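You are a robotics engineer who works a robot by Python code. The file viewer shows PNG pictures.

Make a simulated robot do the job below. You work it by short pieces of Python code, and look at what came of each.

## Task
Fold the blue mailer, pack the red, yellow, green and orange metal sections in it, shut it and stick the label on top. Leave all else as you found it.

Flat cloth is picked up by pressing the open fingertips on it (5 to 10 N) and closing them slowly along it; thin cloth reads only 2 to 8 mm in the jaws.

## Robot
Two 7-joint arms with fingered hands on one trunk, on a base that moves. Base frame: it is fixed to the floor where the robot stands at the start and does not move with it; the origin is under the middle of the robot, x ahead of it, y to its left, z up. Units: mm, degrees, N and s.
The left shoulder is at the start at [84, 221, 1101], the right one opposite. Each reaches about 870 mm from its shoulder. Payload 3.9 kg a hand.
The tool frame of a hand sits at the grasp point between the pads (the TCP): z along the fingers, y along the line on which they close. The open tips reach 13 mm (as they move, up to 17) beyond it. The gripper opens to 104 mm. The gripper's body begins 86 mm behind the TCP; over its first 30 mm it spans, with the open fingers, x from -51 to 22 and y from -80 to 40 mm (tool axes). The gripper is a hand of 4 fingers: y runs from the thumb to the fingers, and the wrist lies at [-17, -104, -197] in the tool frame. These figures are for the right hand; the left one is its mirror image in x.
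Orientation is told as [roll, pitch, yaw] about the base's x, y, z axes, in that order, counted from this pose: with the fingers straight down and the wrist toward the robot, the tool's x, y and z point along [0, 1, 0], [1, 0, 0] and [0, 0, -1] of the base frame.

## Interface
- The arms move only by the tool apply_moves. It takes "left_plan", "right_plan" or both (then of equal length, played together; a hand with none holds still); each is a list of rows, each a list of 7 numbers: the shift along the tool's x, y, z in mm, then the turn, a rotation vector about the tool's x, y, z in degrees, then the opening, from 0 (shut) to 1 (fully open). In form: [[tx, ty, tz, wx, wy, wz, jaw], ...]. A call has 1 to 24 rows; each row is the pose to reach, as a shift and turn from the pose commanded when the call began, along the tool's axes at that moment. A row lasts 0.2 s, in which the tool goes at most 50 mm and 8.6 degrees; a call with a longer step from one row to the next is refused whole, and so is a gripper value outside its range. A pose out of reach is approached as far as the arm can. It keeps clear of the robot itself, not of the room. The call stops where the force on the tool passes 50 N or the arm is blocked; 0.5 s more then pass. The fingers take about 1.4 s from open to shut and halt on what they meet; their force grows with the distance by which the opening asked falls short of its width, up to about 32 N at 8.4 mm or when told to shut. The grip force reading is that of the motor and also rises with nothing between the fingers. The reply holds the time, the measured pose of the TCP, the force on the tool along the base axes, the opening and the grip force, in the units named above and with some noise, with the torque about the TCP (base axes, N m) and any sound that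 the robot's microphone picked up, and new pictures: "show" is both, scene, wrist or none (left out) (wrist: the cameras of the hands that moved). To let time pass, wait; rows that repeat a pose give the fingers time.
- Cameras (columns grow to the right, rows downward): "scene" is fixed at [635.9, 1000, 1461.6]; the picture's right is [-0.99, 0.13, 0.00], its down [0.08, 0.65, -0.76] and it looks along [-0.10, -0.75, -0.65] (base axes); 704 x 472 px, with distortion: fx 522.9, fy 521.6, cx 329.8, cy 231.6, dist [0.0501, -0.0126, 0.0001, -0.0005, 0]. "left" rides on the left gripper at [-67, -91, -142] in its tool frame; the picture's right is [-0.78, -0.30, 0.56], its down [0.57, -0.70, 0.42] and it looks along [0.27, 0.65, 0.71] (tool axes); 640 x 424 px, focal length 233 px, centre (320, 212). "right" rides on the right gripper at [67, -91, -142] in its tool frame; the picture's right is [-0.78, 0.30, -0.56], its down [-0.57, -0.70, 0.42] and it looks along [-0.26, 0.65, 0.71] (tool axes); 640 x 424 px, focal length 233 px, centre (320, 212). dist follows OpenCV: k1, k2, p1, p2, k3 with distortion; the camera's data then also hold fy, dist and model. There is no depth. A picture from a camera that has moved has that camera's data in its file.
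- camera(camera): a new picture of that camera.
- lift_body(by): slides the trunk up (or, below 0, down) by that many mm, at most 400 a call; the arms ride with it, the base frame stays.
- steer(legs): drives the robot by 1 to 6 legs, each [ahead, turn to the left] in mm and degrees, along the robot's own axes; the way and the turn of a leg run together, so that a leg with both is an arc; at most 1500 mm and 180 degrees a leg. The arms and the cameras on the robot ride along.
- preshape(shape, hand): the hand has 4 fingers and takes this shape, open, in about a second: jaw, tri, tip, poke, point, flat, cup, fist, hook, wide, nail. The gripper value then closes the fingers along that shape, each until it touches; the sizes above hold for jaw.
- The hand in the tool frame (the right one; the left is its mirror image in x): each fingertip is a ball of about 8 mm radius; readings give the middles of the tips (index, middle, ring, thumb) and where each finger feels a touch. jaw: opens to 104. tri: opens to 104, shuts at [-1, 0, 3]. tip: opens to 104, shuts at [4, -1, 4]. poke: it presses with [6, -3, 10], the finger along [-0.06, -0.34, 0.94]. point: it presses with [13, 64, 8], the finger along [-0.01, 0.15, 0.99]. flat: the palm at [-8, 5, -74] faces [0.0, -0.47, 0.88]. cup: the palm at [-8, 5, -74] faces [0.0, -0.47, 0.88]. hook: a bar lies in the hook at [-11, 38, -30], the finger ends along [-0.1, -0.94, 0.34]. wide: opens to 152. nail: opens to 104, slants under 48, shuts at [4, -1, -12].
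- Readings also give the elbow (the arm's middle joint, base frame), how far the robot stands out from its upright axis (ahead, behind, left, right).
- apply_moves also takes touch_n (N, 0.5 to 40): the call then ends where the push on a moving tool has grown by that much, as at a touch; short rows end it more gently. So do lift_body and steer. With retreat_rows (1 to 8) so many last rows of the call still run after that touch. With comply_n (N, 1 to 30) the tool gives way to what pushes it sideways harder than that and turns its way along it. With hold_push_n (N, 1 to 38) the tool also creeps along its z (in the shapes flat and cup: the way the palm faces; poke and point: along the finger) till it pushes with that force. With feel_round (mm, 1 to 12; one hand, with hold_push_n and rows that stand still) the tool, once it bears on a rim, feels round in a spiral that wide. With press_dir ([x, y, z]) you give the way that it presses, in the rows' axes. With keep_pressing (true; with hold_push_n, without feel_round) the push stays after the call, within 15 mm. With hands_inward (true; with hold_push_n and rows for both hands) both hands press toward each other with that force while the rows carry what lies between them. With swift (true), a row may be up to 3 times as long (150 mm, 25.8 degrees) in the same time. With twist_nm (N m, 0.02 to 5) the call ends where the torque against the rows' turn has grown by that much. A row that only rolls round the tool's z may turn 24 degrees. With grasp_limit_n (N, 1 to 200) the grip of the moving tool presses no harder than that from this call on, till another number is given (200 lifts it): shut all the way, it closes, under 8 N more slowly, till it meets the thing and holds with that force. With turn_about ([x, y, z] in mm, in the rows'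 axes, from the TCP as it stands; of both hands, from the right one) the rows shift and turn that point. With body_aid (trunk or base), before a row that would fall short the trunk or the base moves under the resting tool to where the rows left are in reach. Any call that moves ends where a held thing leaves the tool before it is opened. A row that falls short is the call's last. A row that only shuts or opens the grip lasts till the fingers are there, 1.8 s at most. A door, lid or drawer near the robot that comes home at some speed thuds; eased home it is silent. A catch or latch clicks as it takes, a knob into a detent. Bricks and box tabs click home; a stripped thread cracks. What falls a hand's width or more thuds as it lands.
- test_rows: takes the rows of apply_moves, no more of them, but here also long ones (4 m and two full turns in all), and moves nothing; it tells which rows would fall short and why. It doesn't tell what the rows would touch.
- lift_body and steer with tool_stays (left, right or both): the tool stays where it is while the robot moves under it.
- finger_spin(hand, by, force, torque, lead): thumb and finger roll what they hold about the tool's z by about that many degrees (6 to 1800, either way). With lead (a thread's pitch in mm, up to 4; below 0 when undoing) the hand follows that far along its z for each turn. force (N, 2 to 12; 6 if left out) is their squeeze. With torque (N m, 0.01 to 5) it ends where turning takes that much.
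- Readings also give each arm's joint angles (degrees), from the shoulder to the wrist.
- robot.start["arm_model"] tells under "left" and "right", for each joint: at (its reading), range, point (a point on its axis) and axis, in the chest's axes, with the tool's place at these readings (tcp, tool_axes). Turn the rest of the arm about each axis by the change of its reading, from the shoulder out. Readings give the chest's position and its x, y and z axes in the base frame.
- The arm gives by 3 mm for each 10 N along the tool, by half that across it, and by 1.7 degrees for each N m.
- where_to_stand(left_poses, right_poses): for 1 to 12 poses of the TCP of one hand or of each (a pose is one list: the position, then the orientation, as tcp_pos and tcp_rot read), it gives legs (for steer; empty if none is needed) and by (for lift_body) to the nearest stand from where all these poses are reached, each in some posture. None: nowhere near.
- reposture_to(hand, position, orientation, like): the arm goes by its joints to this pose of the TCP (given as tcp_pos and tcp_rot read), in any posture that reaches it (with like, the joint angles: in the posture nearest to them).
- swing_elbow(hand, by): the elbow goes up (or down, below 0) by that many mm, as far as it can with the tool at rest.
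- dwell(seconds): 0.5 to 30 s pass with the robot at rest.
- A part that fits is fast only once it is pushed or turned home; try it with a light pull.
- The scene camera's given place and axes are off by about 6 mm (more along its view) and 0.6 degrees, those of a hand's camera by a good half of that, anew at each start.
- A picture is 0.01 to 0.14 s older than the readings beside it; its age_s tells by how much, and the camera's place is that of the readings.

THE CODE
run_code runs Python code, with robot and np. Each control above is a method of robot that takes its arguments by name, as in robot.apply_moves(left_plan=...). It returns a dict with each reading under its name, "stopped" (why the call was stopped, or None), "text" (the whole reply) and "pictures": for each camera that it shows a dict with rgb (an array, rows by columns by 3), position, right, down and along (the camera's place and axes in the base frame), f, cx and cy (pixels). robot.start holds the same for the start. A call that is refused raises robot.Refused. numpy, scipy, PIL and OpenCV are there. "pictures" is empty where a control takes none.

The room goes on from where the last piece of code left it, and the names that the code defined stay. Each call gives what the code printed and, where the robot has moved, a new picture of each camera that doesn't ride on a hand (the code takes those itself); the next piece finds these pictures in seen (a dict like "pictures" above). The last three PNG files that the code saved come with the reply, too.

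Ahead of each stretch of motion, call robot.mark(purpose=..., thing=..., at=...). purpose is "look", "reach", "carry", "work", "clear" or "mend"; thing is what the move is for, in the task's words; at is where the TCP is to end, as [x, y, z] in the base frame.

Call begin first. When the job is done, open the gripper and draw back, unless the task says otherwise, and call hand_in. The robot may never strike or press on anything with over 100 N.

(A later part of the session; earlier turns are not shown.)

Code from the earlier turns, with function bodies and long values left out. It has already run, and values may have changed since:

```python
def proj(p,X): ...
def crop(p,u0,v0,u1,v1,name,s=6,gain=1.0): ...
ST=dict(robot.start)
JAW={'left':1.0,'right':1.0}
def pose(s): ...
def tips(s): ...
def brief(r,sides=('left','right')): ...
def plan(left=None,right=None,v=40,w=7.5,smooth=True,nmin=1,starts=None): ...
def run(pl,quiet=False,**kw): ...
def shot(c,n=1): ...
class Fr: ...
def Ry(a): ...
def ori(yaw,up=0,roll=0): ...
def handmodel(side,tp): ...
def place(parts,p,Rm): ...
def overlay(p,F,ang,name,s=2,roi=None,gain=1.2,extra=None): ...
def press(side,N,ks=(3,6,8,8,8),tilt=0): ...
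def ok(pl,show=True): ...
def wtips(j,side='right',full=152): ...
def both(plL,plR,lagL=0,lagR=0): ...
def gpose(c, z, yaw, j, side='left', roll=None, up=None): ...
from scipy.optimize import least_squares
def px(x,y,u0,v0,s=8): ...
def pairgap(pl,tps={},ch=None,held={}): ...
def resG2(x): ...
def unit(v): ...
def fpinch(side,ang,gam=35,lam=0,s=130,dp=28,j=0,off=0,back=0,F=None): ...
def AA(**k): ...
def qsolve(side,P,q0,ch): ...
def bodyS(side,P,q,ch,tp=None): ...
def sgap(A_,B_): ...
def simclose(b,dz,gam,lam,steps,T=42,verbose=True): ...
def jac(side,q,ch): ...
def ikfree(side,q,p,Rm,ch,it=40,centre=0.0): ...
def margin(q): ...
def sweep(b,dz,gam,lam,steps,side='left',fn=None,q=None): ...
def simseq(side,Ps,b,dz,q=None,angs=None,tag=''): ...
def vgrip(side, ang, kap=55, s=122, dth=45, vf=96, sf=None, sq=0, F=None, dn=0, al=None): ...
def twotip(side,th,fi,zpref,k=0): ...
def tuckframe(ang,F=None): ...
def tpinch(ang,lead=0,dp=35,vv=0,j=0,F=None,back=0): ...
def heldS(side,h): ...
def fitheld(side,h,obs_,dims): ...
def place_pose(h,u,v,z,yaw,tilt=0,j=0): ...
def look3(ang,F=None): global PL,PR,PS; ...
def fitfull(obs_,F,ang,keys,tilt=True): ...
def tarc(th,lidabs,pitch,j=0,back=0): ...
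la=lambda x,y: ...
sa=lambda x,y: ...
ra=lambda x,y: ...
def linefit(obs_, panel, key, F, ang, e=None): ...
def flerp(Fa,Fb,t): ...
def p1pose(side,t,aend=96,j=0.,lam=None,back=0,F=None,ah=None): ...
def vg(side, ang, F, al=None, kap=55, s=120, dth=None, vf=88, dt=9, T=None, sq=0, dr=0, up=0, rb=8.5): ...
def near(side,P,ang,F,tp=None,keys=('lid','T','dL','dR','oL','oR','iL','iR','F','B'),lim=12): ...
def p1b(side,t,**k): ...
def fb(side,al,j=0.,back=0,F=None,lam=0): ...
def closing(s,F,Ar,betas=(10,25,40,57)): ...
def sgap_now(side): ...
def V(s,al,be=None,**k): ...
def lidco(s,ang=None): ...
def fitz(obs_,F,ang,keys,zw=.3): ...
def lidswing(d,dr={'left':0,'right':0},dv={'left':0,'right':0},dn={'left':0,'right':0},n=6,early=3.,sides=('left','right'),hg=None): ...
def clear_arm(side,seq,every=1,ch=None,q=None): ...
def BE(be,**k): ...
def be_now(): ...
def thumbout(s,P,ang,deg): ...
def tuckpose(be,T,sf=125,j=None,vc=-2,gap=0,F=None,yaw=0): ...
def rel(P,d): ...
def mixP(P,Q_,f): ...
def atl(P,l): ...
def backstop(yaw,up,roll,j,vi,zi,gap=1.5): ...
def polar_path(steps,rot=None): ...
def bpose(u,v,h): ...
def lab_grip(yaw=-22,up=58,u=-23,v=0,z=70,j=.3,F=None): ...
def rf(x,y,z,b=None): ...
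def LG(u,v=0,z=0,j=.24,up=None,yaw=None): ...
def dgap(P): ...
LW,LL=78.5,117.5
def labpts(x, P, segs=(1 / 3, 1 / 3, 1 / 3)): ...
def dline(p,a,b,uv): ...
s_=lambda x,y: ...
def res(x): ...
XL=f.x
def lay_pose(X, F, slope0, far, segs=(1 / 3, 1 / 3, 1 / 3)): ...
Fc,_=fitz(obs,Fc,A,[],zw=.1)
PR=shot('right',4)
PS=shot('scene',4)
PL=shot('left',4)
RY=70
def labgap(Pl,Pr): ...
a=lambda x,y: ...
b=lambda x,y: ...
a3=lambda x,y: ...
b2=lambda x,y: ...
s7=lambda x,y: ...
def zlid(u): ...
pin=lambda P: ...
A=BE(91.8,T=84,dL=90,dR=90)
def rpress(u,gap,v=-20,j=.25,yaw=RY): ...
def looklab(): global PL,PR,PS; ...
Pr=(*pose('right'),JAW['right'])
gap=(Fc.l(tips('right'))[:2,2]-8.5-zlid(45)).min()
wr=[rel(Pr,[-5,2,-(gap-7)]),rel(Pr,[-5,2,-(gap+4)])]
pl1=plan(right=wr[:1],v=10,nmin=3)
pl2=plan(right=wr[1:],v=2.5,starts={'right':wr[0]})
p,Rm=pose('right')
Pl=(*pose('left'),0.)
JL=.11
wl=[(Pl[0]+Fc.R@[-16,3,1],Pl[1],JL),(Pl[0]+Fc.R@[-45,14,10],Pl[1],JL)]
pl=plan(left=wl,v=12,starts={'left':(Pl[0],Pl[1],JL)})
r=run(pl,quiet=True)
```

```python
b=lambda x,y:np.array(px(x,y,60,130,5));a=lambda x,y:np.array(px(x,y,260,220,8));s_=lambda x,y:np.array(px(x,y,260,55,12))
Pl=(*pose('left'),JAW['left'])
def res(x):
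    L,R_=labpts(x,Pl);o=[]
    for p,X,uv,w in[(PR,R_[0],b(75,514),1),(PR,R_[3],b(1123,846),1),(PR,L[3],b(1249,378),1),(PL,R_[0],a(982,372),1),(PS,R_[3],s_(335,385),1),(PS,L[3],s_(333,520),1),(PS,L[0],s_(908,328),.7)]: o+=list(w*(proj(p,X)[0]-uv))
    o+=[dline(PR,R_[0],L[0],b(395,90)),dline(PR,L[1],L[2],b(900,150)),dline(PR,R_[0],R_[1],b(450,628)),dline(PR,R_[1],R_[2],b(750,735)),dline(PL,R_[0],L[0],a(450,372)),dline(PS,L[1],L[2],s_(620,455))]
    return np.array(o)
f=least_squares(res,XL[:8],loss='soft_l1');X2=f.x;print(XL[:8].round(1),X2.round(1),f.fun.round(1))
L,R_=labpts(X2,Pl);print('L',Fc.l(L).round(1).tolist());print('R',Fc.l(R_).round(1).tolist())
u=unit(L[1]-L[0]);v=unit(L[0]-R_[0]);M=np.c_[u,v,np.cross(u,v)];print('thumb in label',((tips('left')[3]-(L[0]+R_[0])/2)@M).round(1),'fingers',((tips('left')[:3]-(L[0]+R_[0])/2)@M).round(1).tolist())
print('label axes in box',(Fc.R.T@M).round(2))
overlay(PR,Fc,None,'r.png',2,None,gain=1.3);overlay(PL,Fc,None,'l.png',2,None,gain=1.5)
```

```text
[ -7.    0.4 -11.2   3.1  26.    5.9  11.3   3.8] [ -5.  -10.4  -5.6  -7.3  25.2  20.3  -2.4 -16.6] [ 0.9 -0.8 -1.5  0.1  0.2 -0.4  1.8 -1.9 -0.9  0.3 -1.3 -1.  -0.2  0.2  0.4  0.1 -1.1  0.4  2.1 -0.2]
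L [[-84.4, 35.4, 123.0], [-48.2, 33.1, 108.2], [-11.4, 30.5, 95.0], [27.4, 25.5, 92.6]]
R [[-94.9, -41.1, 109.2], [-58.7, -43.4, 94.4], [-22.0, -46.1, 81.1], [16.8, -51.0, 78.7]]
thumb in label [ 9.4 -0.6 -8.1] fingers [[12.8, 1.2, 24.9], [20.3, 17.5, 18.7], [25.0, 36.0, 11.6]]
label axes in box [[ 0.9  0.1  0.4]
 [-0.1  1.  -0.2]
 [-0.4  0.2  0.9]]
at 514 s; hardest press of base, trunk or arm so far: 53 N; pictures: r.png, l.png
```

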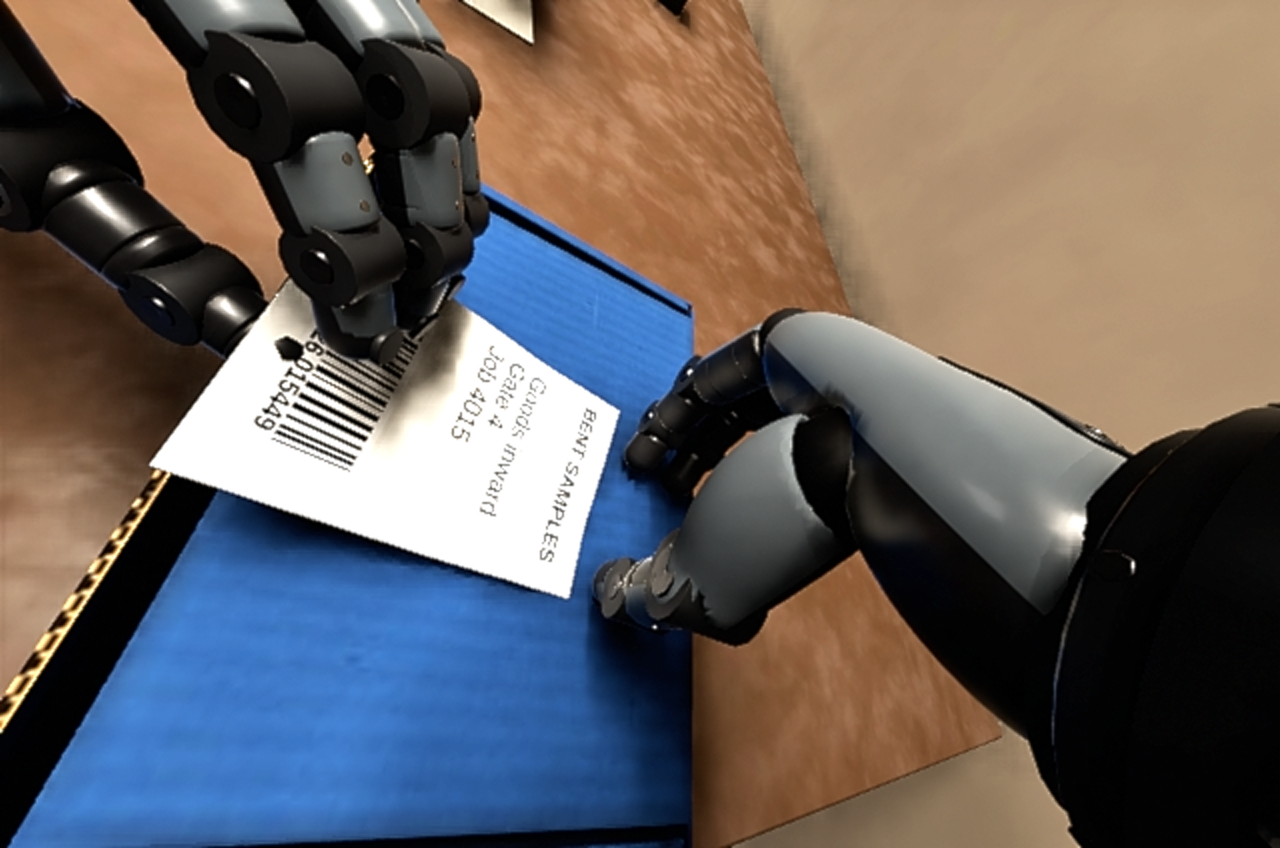

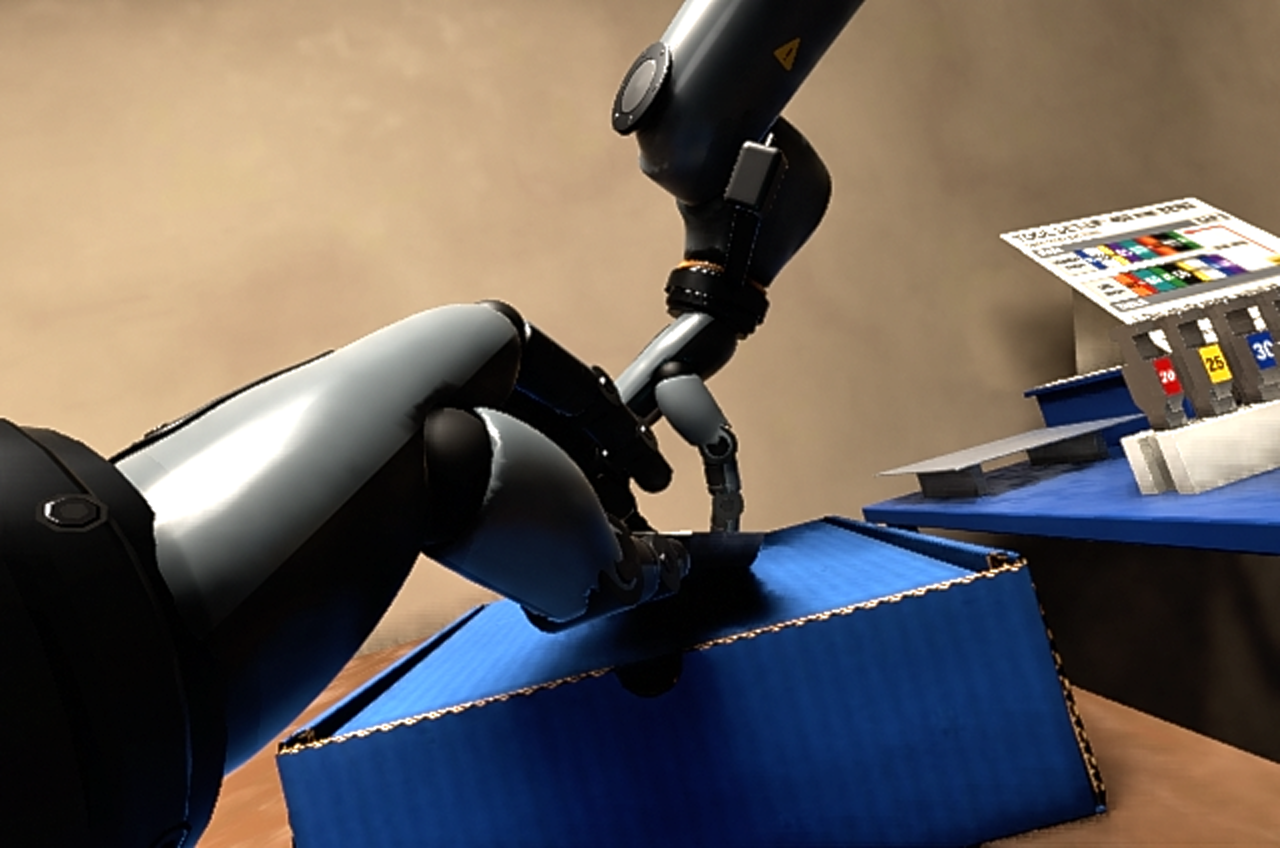

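```python
Pr=(*pose('right'),JAW['right']);Pl=(*pose('left'),JAW['left'])
Rh=rel(Pr,[8,-20,76]);Rh=(Rh[0],ori(Fc.th+RY,1.5,-.5),JAW['right'])
plr=plan(right=[rel(Pr,[0,0,15]),Rh],v=22);n=len(plr['right'])
pl={'right':plr['right'],'left':[Pl]+[(Pl[0],Pl[1],0.)]*(n-1)};assert ok(pl)
robot.mark(purpose='mend',thing='label',at=Pl[0].tolist())
r=run(pl,grasp_limit_n=3);print(r['left_fingertips'])
PR=shot('right',4);PS=shot('scene',4);PL=shot('left',4)
overlay(PR,Fc,None,'r.png',3,(0,80,420,424),gain=1.1);overlay(PL,Fc,None,'l.png',3,(200,100,640,424),gain=1.6);crop(PS,240,40,380,165,'s.png',8,1.2)
```

```text
t 516.7 stopped: None
  right [614.7, -164.5, 956.0] [-0.3, -0.8, 73.6] F [-0.3, -0.5, -0.4] M [0.0, 0.0, 0.01] w 37.5 gf 0.1 elb [355.1, -494.9, 1273.9] q [62.8, 28.6, -77.8, 70.6, 88.3, -36.7, -25.5]
  left [490.6, -136.7, 914.3] [-35.7, -55.7, 13.0] F [-0.4, 0.1, 0.6] M [-0.02, -0.02, -0.02] w 3.0 gf 2.7 elb [-7.2, -7.2, 1090.1] q [-17.6, 2.3, -26.4, 80.7, 4.3, 33.7, 10.8]
  * left_touch : [None, None, None, [0.7, -4.4, 1.8]]
  * left joints allow a turn about the tool's z of : [310.0, -10.0]
  * right joints allow a turn about the tool's z of : [0.0, -30.0]
  * hardest press of base, trunk or arm so far : 53 N
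  * stops so far : 1
[[-7.1, 5.0, 2.5], [10.8, 2.7, 3.8], [29.6, 0.0, -0.5], [-0.2, -11.5, 2.2]]
at 517 s; hardest press of base, trunk or arm so far: 53 N; pictures: scene, r.png, l.png, s.png
```

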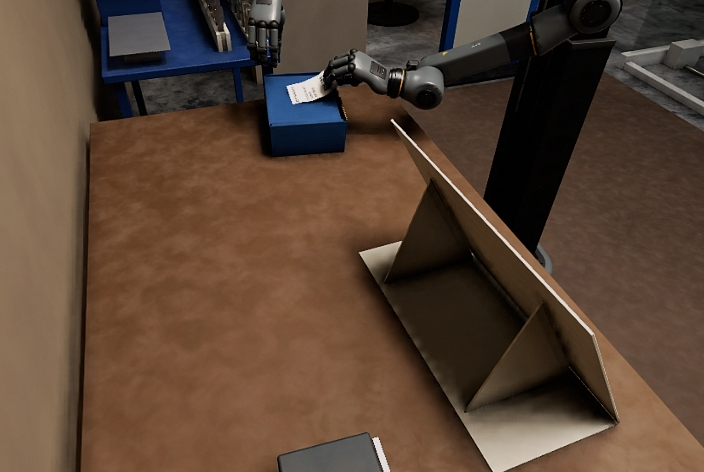

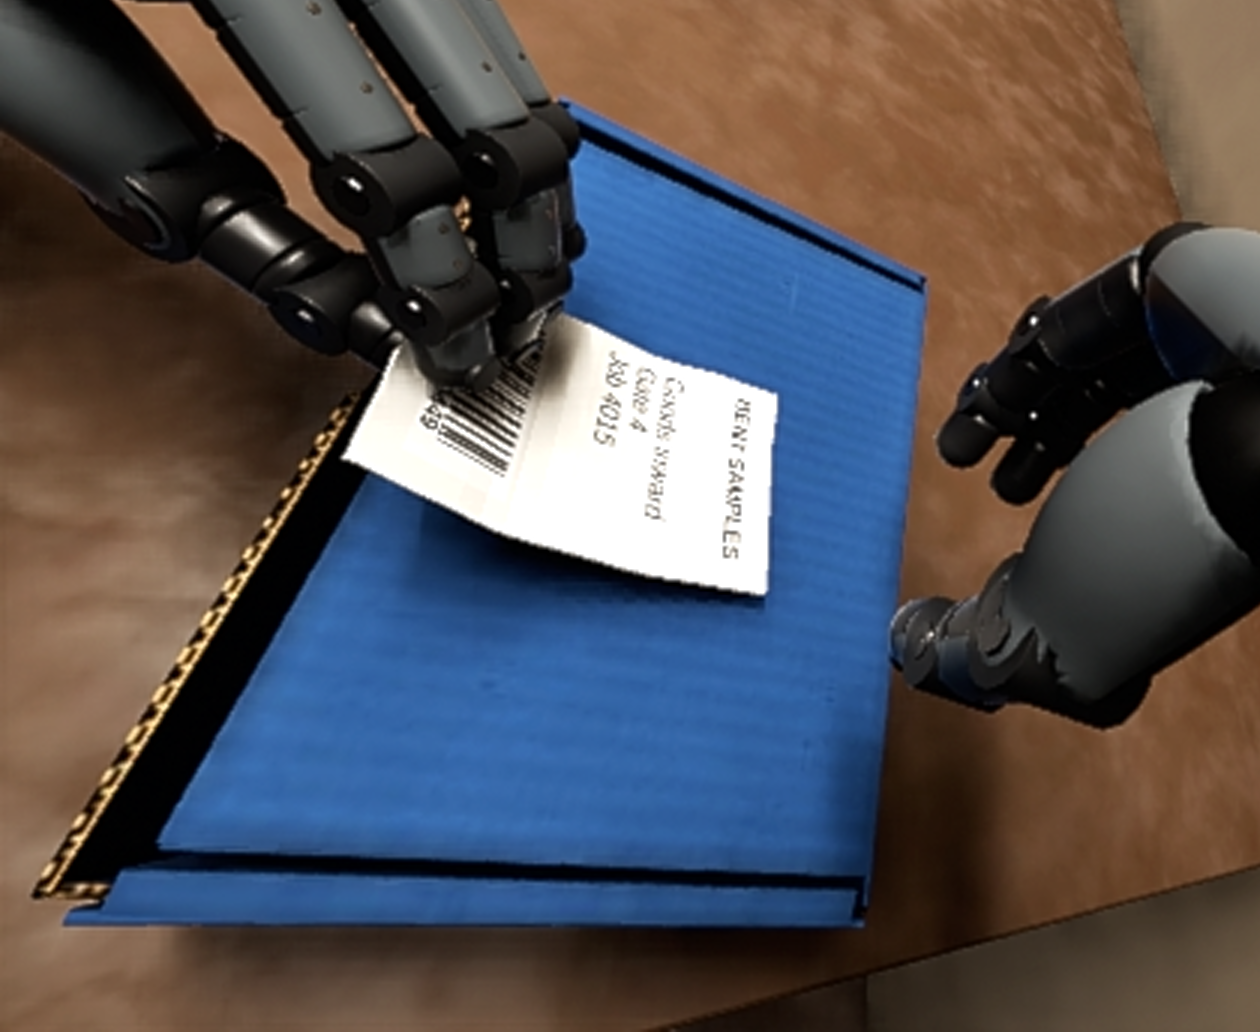

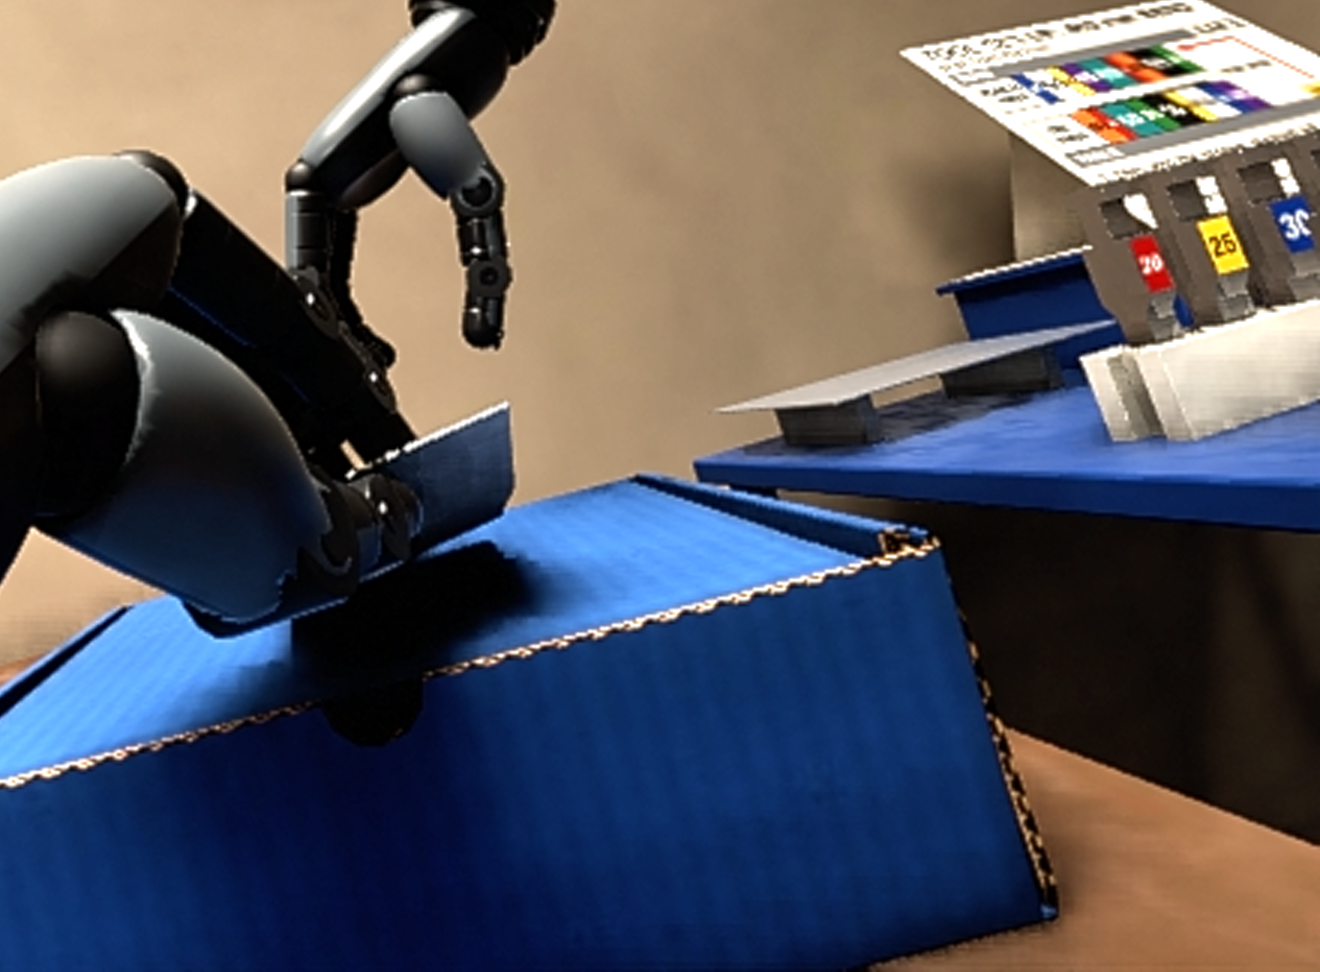

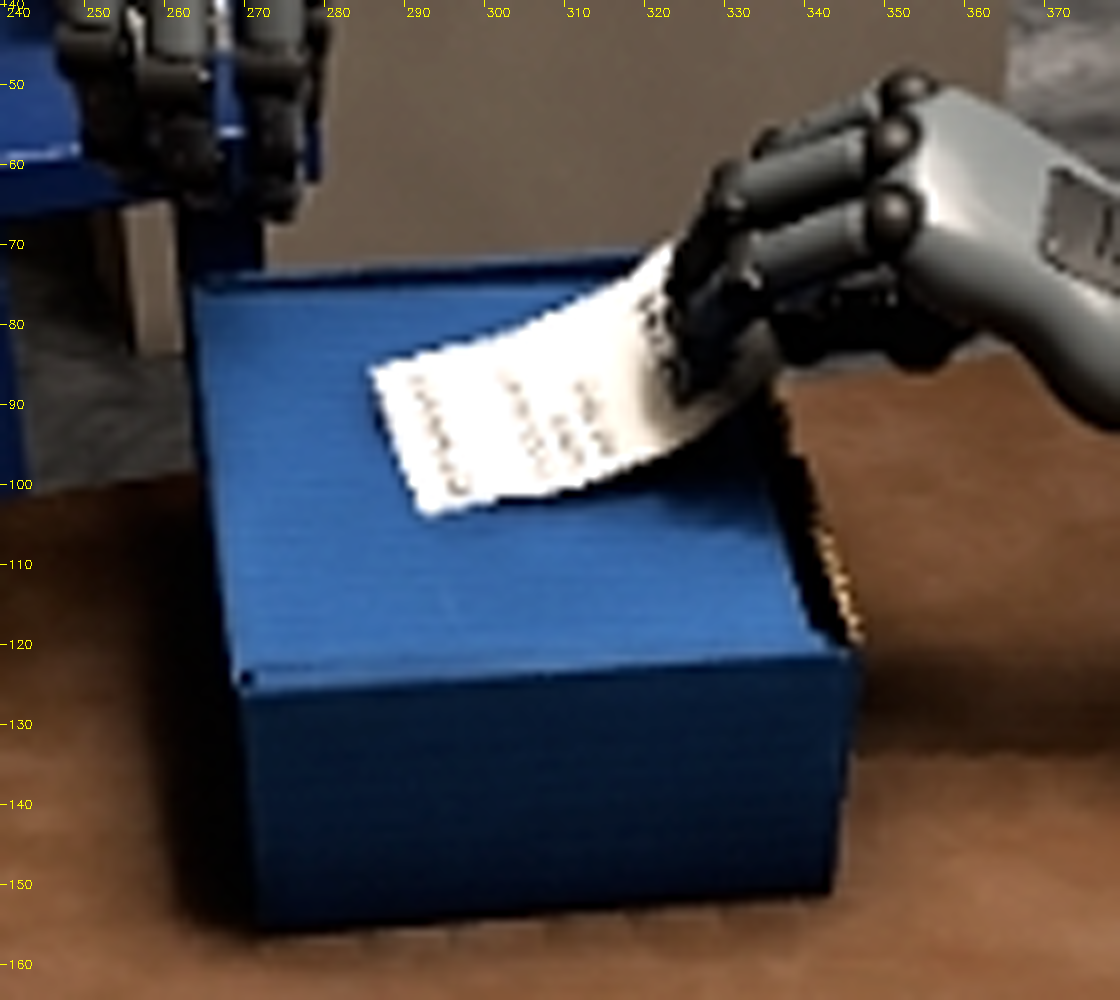

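```python
b=lambda x,y:np.array(px(x,y,0,80,3));a=lambda x,y:np.array(px(x,y,200,100,3));s_=lambda x,y:np.array(px(x,y,240,40,8))
LIDP={'BL':(86.5,118,zlid(86.5)),'BR':(86.5,-113,zlid(86.5)),'FR':(-74,-113,zlid(-74)),'FL':(-74,118,zlid(-74))}
def fitlid(obs_,F):
    f=least_squares(lambda x:np.concatenate([proj(p,Fr(x[0],x[1],x[2],F.o[2]).w(np.array(LIDP[k] if isinstance(k,str) else k,float)))[0]-uv for p,k,uv in obs_]),[F.o[0],F.o[1],F.th],loss='soft_l1')
    print('box',f.x.round(1),f.fun.round(1));return Fr(*f.x,F.o[2])
Fold=Fc
Fc=fitlid([(PR,'BL',b(922,292)),(PR,'BR',b(864,878)),(PR,'FR',b(160,848)),(PL,'BR',a(632,480)),(PS,'BR',s_(197,292)),(PS,'FL',s_(812,632))],Fc)
Pl=(*pose('left'),0.)
def res(x):
    L,R_=labpts(x,Pl);o=[]
    for p,X,uv,w in[(PR,R_[0],b(344,457),1),(PR,R_[3],b(767,595),1),(PR,L[3],b(778,394),1),(PL,R_[0],a(508,402),1),(PS,R_[3],s_(370,372),1),(PS,L[3],s_(422,516),1),(PR,R_[1],b(495,533),.5),(PL,R_[1],a(513,490),.5)]: o+=list(w*(proj(p,X)[0]-uv))
    o+=[dline(PR,R_[0],L[0],b(398,345)),dline(PR,L[1],L[2],b(620,340)),dline(PR,R_[1],R_[2],b(580,558)),dline(PL,R_[0],L[0],a(365,468)),dline(PS,L[1],L[2],s_(620,475))]
    return np.array(o)
f=least_squares(res,XL[:8],loss='soft_l1');X2=f.x;print(XL[:8].round(1),X2.round(1),f.fun.round(1))
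L,R_=labpts(X2,Pl);print('L',Fc.l(L).round(1).tolist());print('R',Fc.l(R_).round(1).tolist())
u=unit(L[1]-L[0]);v=unit(L[0]-R_[0]);M=np.c_[u,v,np.cross(u,v)];print('thumb in label',((tips('left')[3]-(L[0]+R_[0])/2)@M).round(1),'fingers',((tips('left')[:3]-(L[0]+R_[0])/2)@M).round(1).tolist())
```

```text
box [ 555.9 -131.6    0.8] [ 1.   1.2  1.5 -0.8 -2.1  0.1 -0.9  0.1 -1.5 -0.  -0.1  1.7]
[ -7.    0.4 -11.2   3.1  26.    5.9  11.3   3.8] [ -5.5  -1.2  -7.5   5.4  25.3  -4.9 -16.2 -24.7] [ 0.3 -1.  -0.2 -0.9 -0.8  0.5  1.7  0.3 -0.4 -1.7 -0.6  0.3  0.4 -0.1  1.4  0.2  0.1  0.6 -0.4 -0.1 -0.6]
L [[-77.4, 32.5, 118.9], [-47.4, 31.7, 93.8], [-11.6, 32.9, 78.0], [27.4, 36.9, 78.3]]
R [[-69.6, -44.7, 130.8], [-39.6, -45.5, 105.7], [-3.8, -44.3, 89.9], [35.2, -40.3, 90.2]]
thumb in label [12.1  1.3 -9. ] fingers [[7.7, -6.1, 6.7], [16.6, 9.6, 6.3], [21.0, 28.5, 5.3]]
at 517 s; hardest press of base, trunk or arm so far: 53 N; pictures: none, as the robot has not moved
```

```python
XG=np.array([-5.5,.4,-8,4,25.5,2,11.3,3.8])
Pre=lay_pose(XG,Fc,30,[61,-17.5,zlid(61)+15])
Pl=(*pose('left'),0.);Pr=(*pose('right'),JAW['right'])
print(Fc.l(Pl[0]).round(),Fc.l(Pre[0]).round())
mid=mixP(Pl,Pre,.3);mid=(np.r_[mid[0][:2],Pre[0][2]-10],mid[1],0.)
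pl=plan(left=[mid,Pre],v=14,w=4);assert ok(pl)
XLs=XL;XL=XG;g=[labgap(P,Pr) for P in pl['left']];print(g,pairgap({'left':pl['left'],'right':[Pr]*len(pl['left'])}))
assert min(g)>15
robot.mark(purpose='mend',thing='label',at=Pre[0].tolist())
r=run(pl);print(r['left_fingertips'])
PR=shot('right',4);PS=shot('scene',4);PL=shot('left',4)
crop(PR,150,170,330,320,'r.png',7,1.0);crop(PL,270,220,450,350,'l.png',7,1.6);crop(PS,240,20,380,135,'s.png',8,1.2)
```

```text
[-65.  -4. 121.] [-22. -16. 163.]
[96, 91, 78, 64, 49, 36, 31] [100, 98, 93, 84, 71, 57, 50]
t 518.4 stopped: None
  left [535.2, -150.3, 957.3] [-30.9, -63.1, 6.9] F [0.2, 0.2, 0.1] M [0.02, -0.02, 0.01] w 2.9 gf 2.5 elb [27.0, -3.9, 1087.9] q [-10.9, 2.1, -26.1, 79.7, 2.7, 34.1, 8.6]
  * left_touch : [None, None, None, [0.8, -4.4, 1.6]]
  * left joints allow a turn about the tool's z of : [310.0, -20.0]
  * hardest press of base, trunk or arm so far : 53 N
  * stops so far : 1
[[-7.1, 5.0, 2.5], [10.8, 2.7, 3.8], [29.6, 0.0, -0.5], [-0.2, -11.5, 2.2]]
at 518 s; hardest press of base, trunk or arm so far: 53 N; pictures: scene, r.png, l.png, s.png
```

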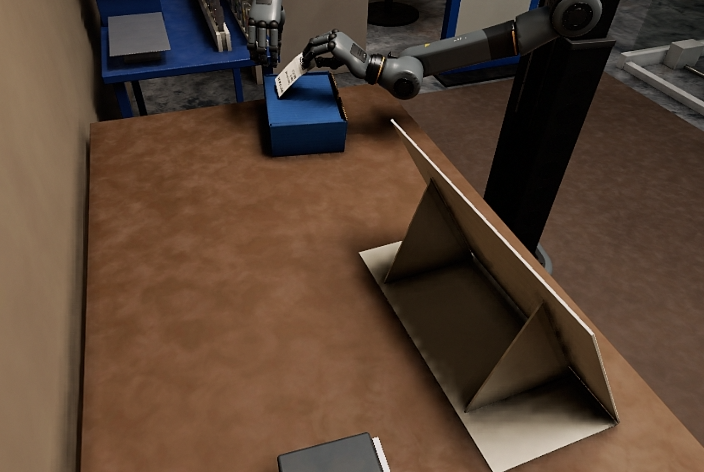

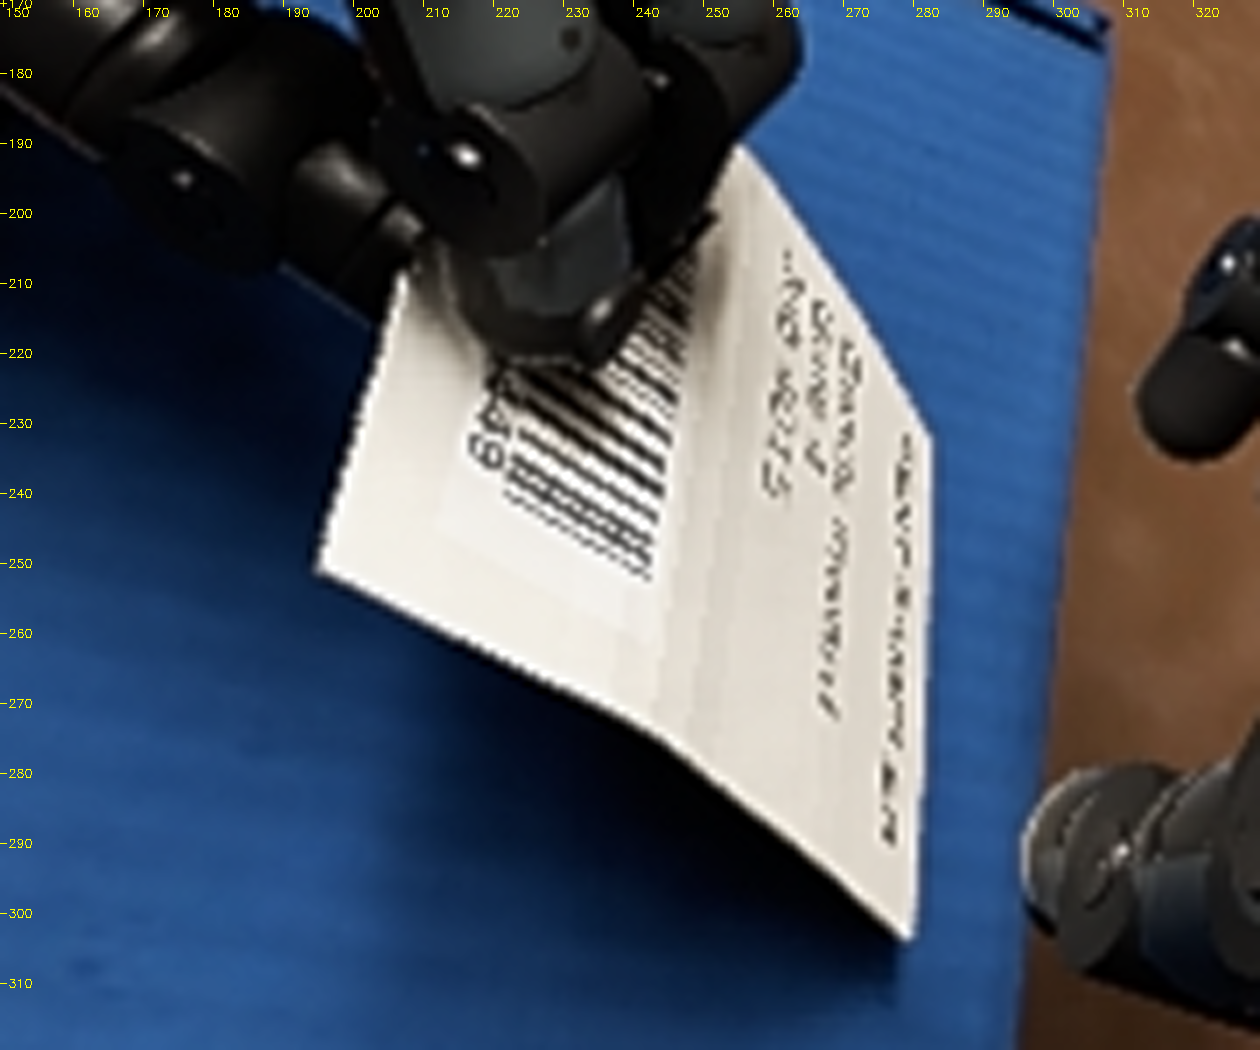

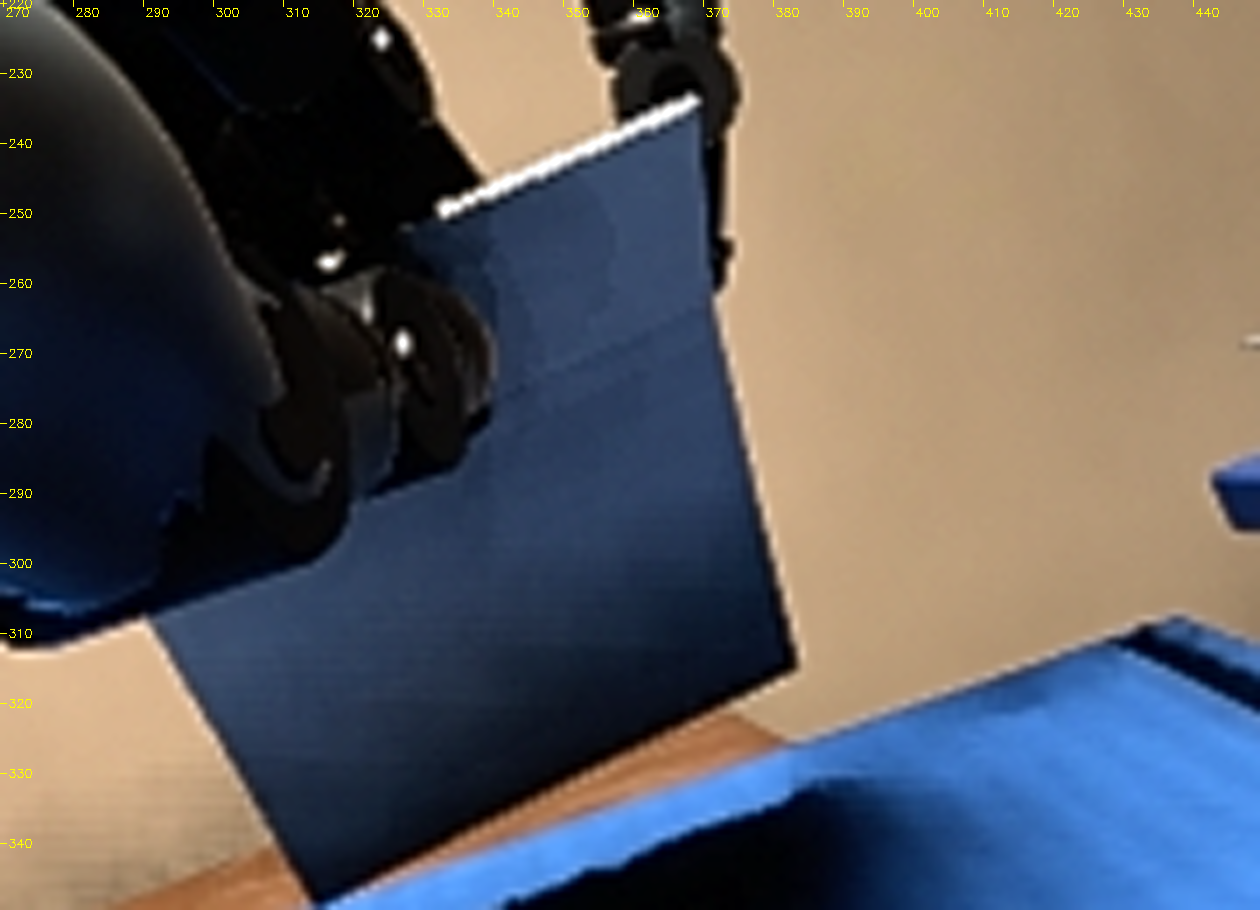

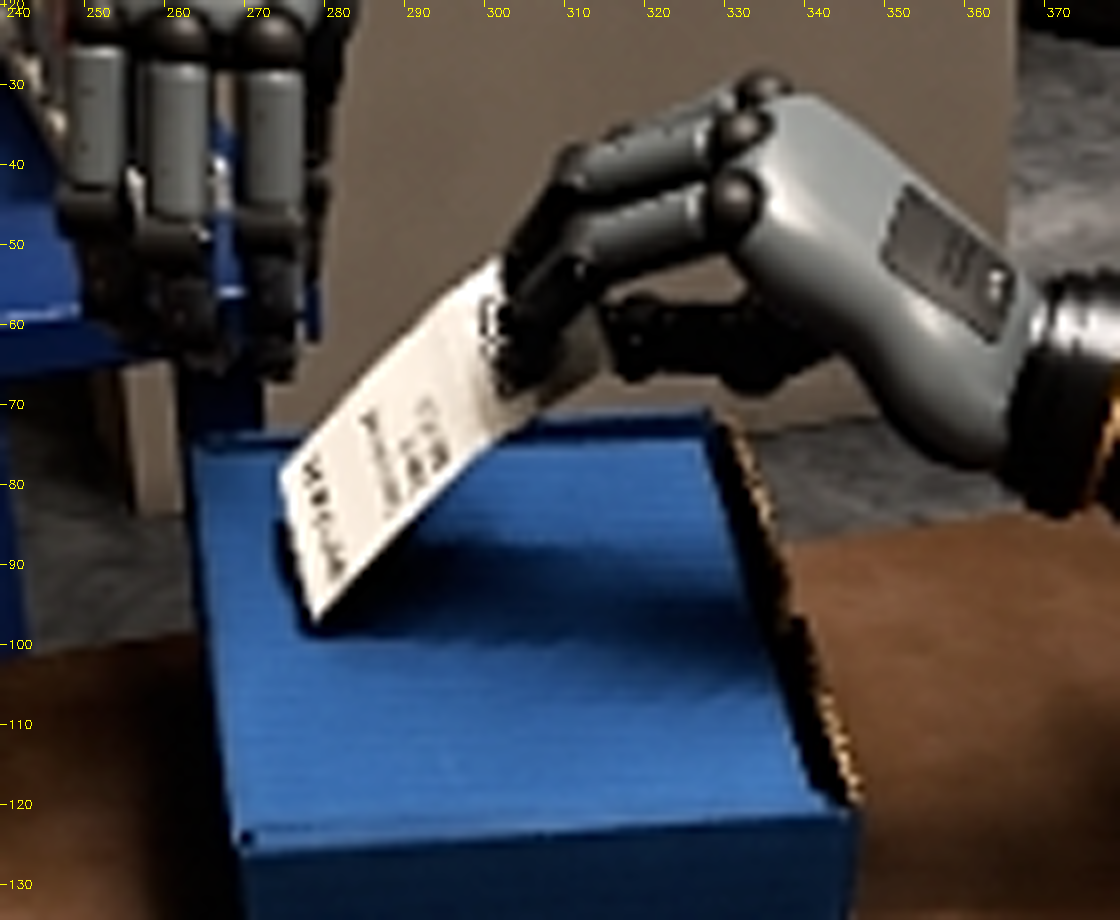

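```python
b=lambda x,y:np.array(px(x,y,150,170,7));a=lambda x,y:np.array(px(x,y,270,220,7));s_=lambda x,y:np.array(px(x,y,240,20,8))
Pl=(*pose('left'),0.)
def res(x):
    L,R_=labpts(x,Pl);o=[]
    for p,X,uv,w in[(PR,R_[0],b(315,571),1),(PR,R_[3],b(912,941),1),(PR,L[3],b(932,434),1),(PL,R_[0],a(700,100),1),(PL,R_[3],a(797,668),1),(PL,L[3],a(320,906),1),(PS,R_[3],s_(279,472),1),(PS,L[3],s_(316,626),1),(PR,R_[1],b(655,733),.5),(PL,R_[1],a(712,295),.5)]: o+=list(w*(proj(p,X)[0]-uv))
    o+=[dline(PR,R_[0],L[0],b(402,285)),dline(PR,L[1],L[2],b(780,200)),dline(PL,R_[0],L[0],a(440,210)),dline(PL,L[1],L[2],a(150,617))]
    return np.array(o)
f=least_squares(res,XG,loss='soft_l1');X2=f.x;print(X2.round(1),f.fun.round(1));XL=X2
L,R_=labpts(X2,Pl);print('L',Fc.l(L).round(1).tolist());print('R',Fc.l(R_).round(1).tolist())
u=unit(L[1]-L[0]);v=unit(L[0]-R_[0]);M=np.c_[u,v,np.cross(u,v)];TH=(tips('left')[3]-(L[0]+R_[0])/2)@M;print('thumb in label',TH.round(1),'fingers',((tips('left')[:3]-(L[0]+R_[0])/2)@M).round(1).tolist())
SEG=LL/3
def tape(th1,th2,th3,far=(63.5,-17.5),lift=.3):
    # hand pose for segment slopes th1 (held) .. th3 (far), far edge on the lid
    c=np.array([far[0],far[1],zlid(far[0])+lift])
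    for t in(th3,th2,th1): c=c+SEG*np.array([-np.cos(np.radians(t)),0,np.sin(np.radians(t))])
    L,R_=labpts(XL,(np.zeros(3),np.eye(3),0));u=unit(L[1]-L[0]);v=unit(L[0]-R_[0]);M=np.c_[u,v,np.cross(u,v)]
    Rm=Fc.R@Ry(th1)@M.T;return (Fc.w(c)-Rm@((L[0]+R_[0])/2),Rm,0.)
wl=[tape(30,41,44.5,lift=5),tape(30,41,44.5),tape(33,32,28),tape(38,20,10),tape(44,9,-1),tape(50,1,-1.8)]
Rp=rpress(28,0);Rp=(Rp[0],ori(Fc.th+RY,1.5,-.5),.25);print(Fc.l(Rp[0]+wtips(.25)@Rp[1].T).round(1).tolist())
for P in wl: print(Fc.l(P[0]+P[1]@np.array(r['left_fingertips'][3])).round(1),near('left',P,A,Fc,tp=ST['left_fingertips'],lim=16)[:3])
H=place(handmodel('left',ST['left_fingertips']),*wl[-1][:2]);H2=place(handmodel('right',wtips(.25)),*Rp[:2])
print(sorted((round((np.linalg.norm(a_[:,None,:3]-b_[None,:,:3],axis=2)-a_[:,None,3]-b_[None,:,3]).min()),k,k2) for k,a_ in H.items() for k2,b_ in H2.items())[:5]);print(Fc.l(wl[-1][0]+np.array(r['left_fingertips'])@wl[-1][1].T).round(1).tolist())
```

```text
[ -5.1   0.3  -7.4   2.7  25.6  -4.4  23.7 -16.5] [ 0.6 -0.8 -0.1 -0.1  0.2 -0.1  1.7 -0.6  1.8  0.1 -1.   0.3 -0.8  0.  -1.2 -1.   0.4 -0.3  0.8 -0.3  0.3 -0.1  0.5 -0.2]
L [[-30.8, 19.1, 164.1], [2.9, 19.1, 144.3], [26.0, 17.2, 112.7], [57.0, 16.6, 88.8]]
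R [[-26.5, -58.9, 171.7], [7.3, -58.9, 151.9], [30.3, -60.8, 120.3], [61.4, -61.4, 96.4]]
thumb in label [ 11.5   1.  -11.1] fingers [[7.7, -6.4, 4.8], [16.7, 9.3, 4.0], [21.1, 28.2, 2.8]]
[[23.1, 10.3, 87.8], [42.1, 3.7, 87.1], [61.3, -3.4, 91.3], [13.0, -43.2, 87.3]]
[-23.5 -16.5 142. ] []
[-23.5 -16.5 137.3] []
[-33.6 -16.5 124.8] []
[-40.5 -16.5 108.4] []
[-42.  -16.5  96.6] [(13, 'thumb', 'lid')]
[-41.1 -16.5  93.4] [(10, 'thumb', 'lid'), (11, 'ring', 'lid')]
[(31, 'index', 'thumb'), (31, 'ring', 'index'), (32, 'middle', 'index'), (34, 'middle', 'palm'), (36, 'middle', 'thumb')]
[[-31.4, -23.9, 106.5], [-26.1, -8.2, 99.1], [-24.2, 10.7, 95.0], [-41.1, -16.5, 93.4]]
at 518 s; hardest press of base, trunk or arm so far: 53 N; pictures: none, as the robot has not moved
```

```python
wl=[tape(30,43,46.5,lift=5),tape(30,43,46.5),tape(33,33,29),tape(38,20,10),tape(44,9,-1),tape(50,1,-1.8)]
def rpress(u,gap,v=-19,j=.25):
    P=gpose(Fc.w(np.array([u,v,0.]))[:2],Fc.o[2]+zlid(u)+8.5+gap,Fc.th+RY,j,'right',roll=0.,up=1.2);return P
Rh=rpress(24,18);print(Fc.l(Rh[0]+wtips(.25)@Rh[1].T).round(1).tolist())
pll=plan(left=wl,v=7,w=2.2);plr=plan(right=[rpress(42,45,-27),Rh],v=12,w=3);n=len(pll['left'])
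pl=both(pll,plr,lagR=max(0,n-len(plr['right'])+1));print(n,pairgap(pl));assert ok(pl) and min(pairgap(pl))>15
print(clear_arm('left',pl['left'],3)[0],clear_arm('right',pl['right'],4)[0])
robot.mark(purpose='carry',thing='label',at=wl[-1][0].tolist())
r=run(pl);assert not r['stopped']
print('err',(Fc.l(pose('left')[0])-Fc.l(wl[-1][0])).round(1),Fc.l(tips('right')).round(1).tolist(),Fc.l(tips('left')).round(1).tolist())
looklab()
```

```text
[[19.0, 11.3, 105.2], [38.0, 4.7, 104.4], [57.3, -2.4, 108.4], [8.9, -42.2, 105.0]]
18 [49, 49, 47, 46, 46, 47, 51, 57, 61, 64, 67, 69, 65, 57, 47, 38, 29, 22, 19]
[(0, 300, 89, 25, 0), (3, 290, 91, 28, 0), (6, 285, 84, 29, 0), (9, 285, 82, 29, 0), (12, 286, 85, 29, 0), (15, 288, 85, 29, 0), (18, 288, 85, 30, 0)] [(0, 467, 149, 52, 0), (4, 467, 149, 52, 0), (8, 467, 149, 52, 0), (12, 464, 144, 52, 0), (16, 448, 109, 51, 0), (18, 442, 94, 50, 0)]
t 522.8 stopped: None
  left [521.9, -147.1, 896.2] [-22.3, -43.9, -4.4] F [0.3, 0.3, 0.6] M [0.0, -0.01, 0.01] w 2.9 gf 3.2 elb [17.4, 20.2, 1087.4] q [-11.4, 6.9, -27.9, 83.8, 1.6, 12.6, 15.6]
  right [576.5, -148.9, 903.0] [-0.1, -1.2, 71.0] F [0.1, -0.6, -0.6] M [-0.02, 0.0, -0.01] w 37.5 gf 0.0 elb [346.8, -496.4, 1248.3] q [58.6, 27.0, -84.0, 73.3, 76.5, -28.5, -12.5]
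  * left_touch : [None, None, [27.6, -6.7, -0.3], [0.7, -4.2, 1.2]]
  * left joints allow a turn about the tool's z of : [310.0, -10.0]
  * right joints allow a turn about the tool's z of : [0.0, 0.0]
  * hardest press of base, trunk or arm so far : 53 N
  * stops so far : 1
err [-0.2  1.  -0.3] [[21.1, 11.4, 105.9], [39.9, 5.2, 105.8], [59.2, -2.4, 109.9], [10.7, -43.7, 105.5]] [[-31.6, -22.8, 106.2], [-26.2, -7.2, 98.9], [-24.3, 11.7, 94.7], [-41.2, -15.4, 93.1]]
at 523 s; hardest press of base, trunk or arm so far: 53 N; pictures: scene, l.png, r.png, s.png
```

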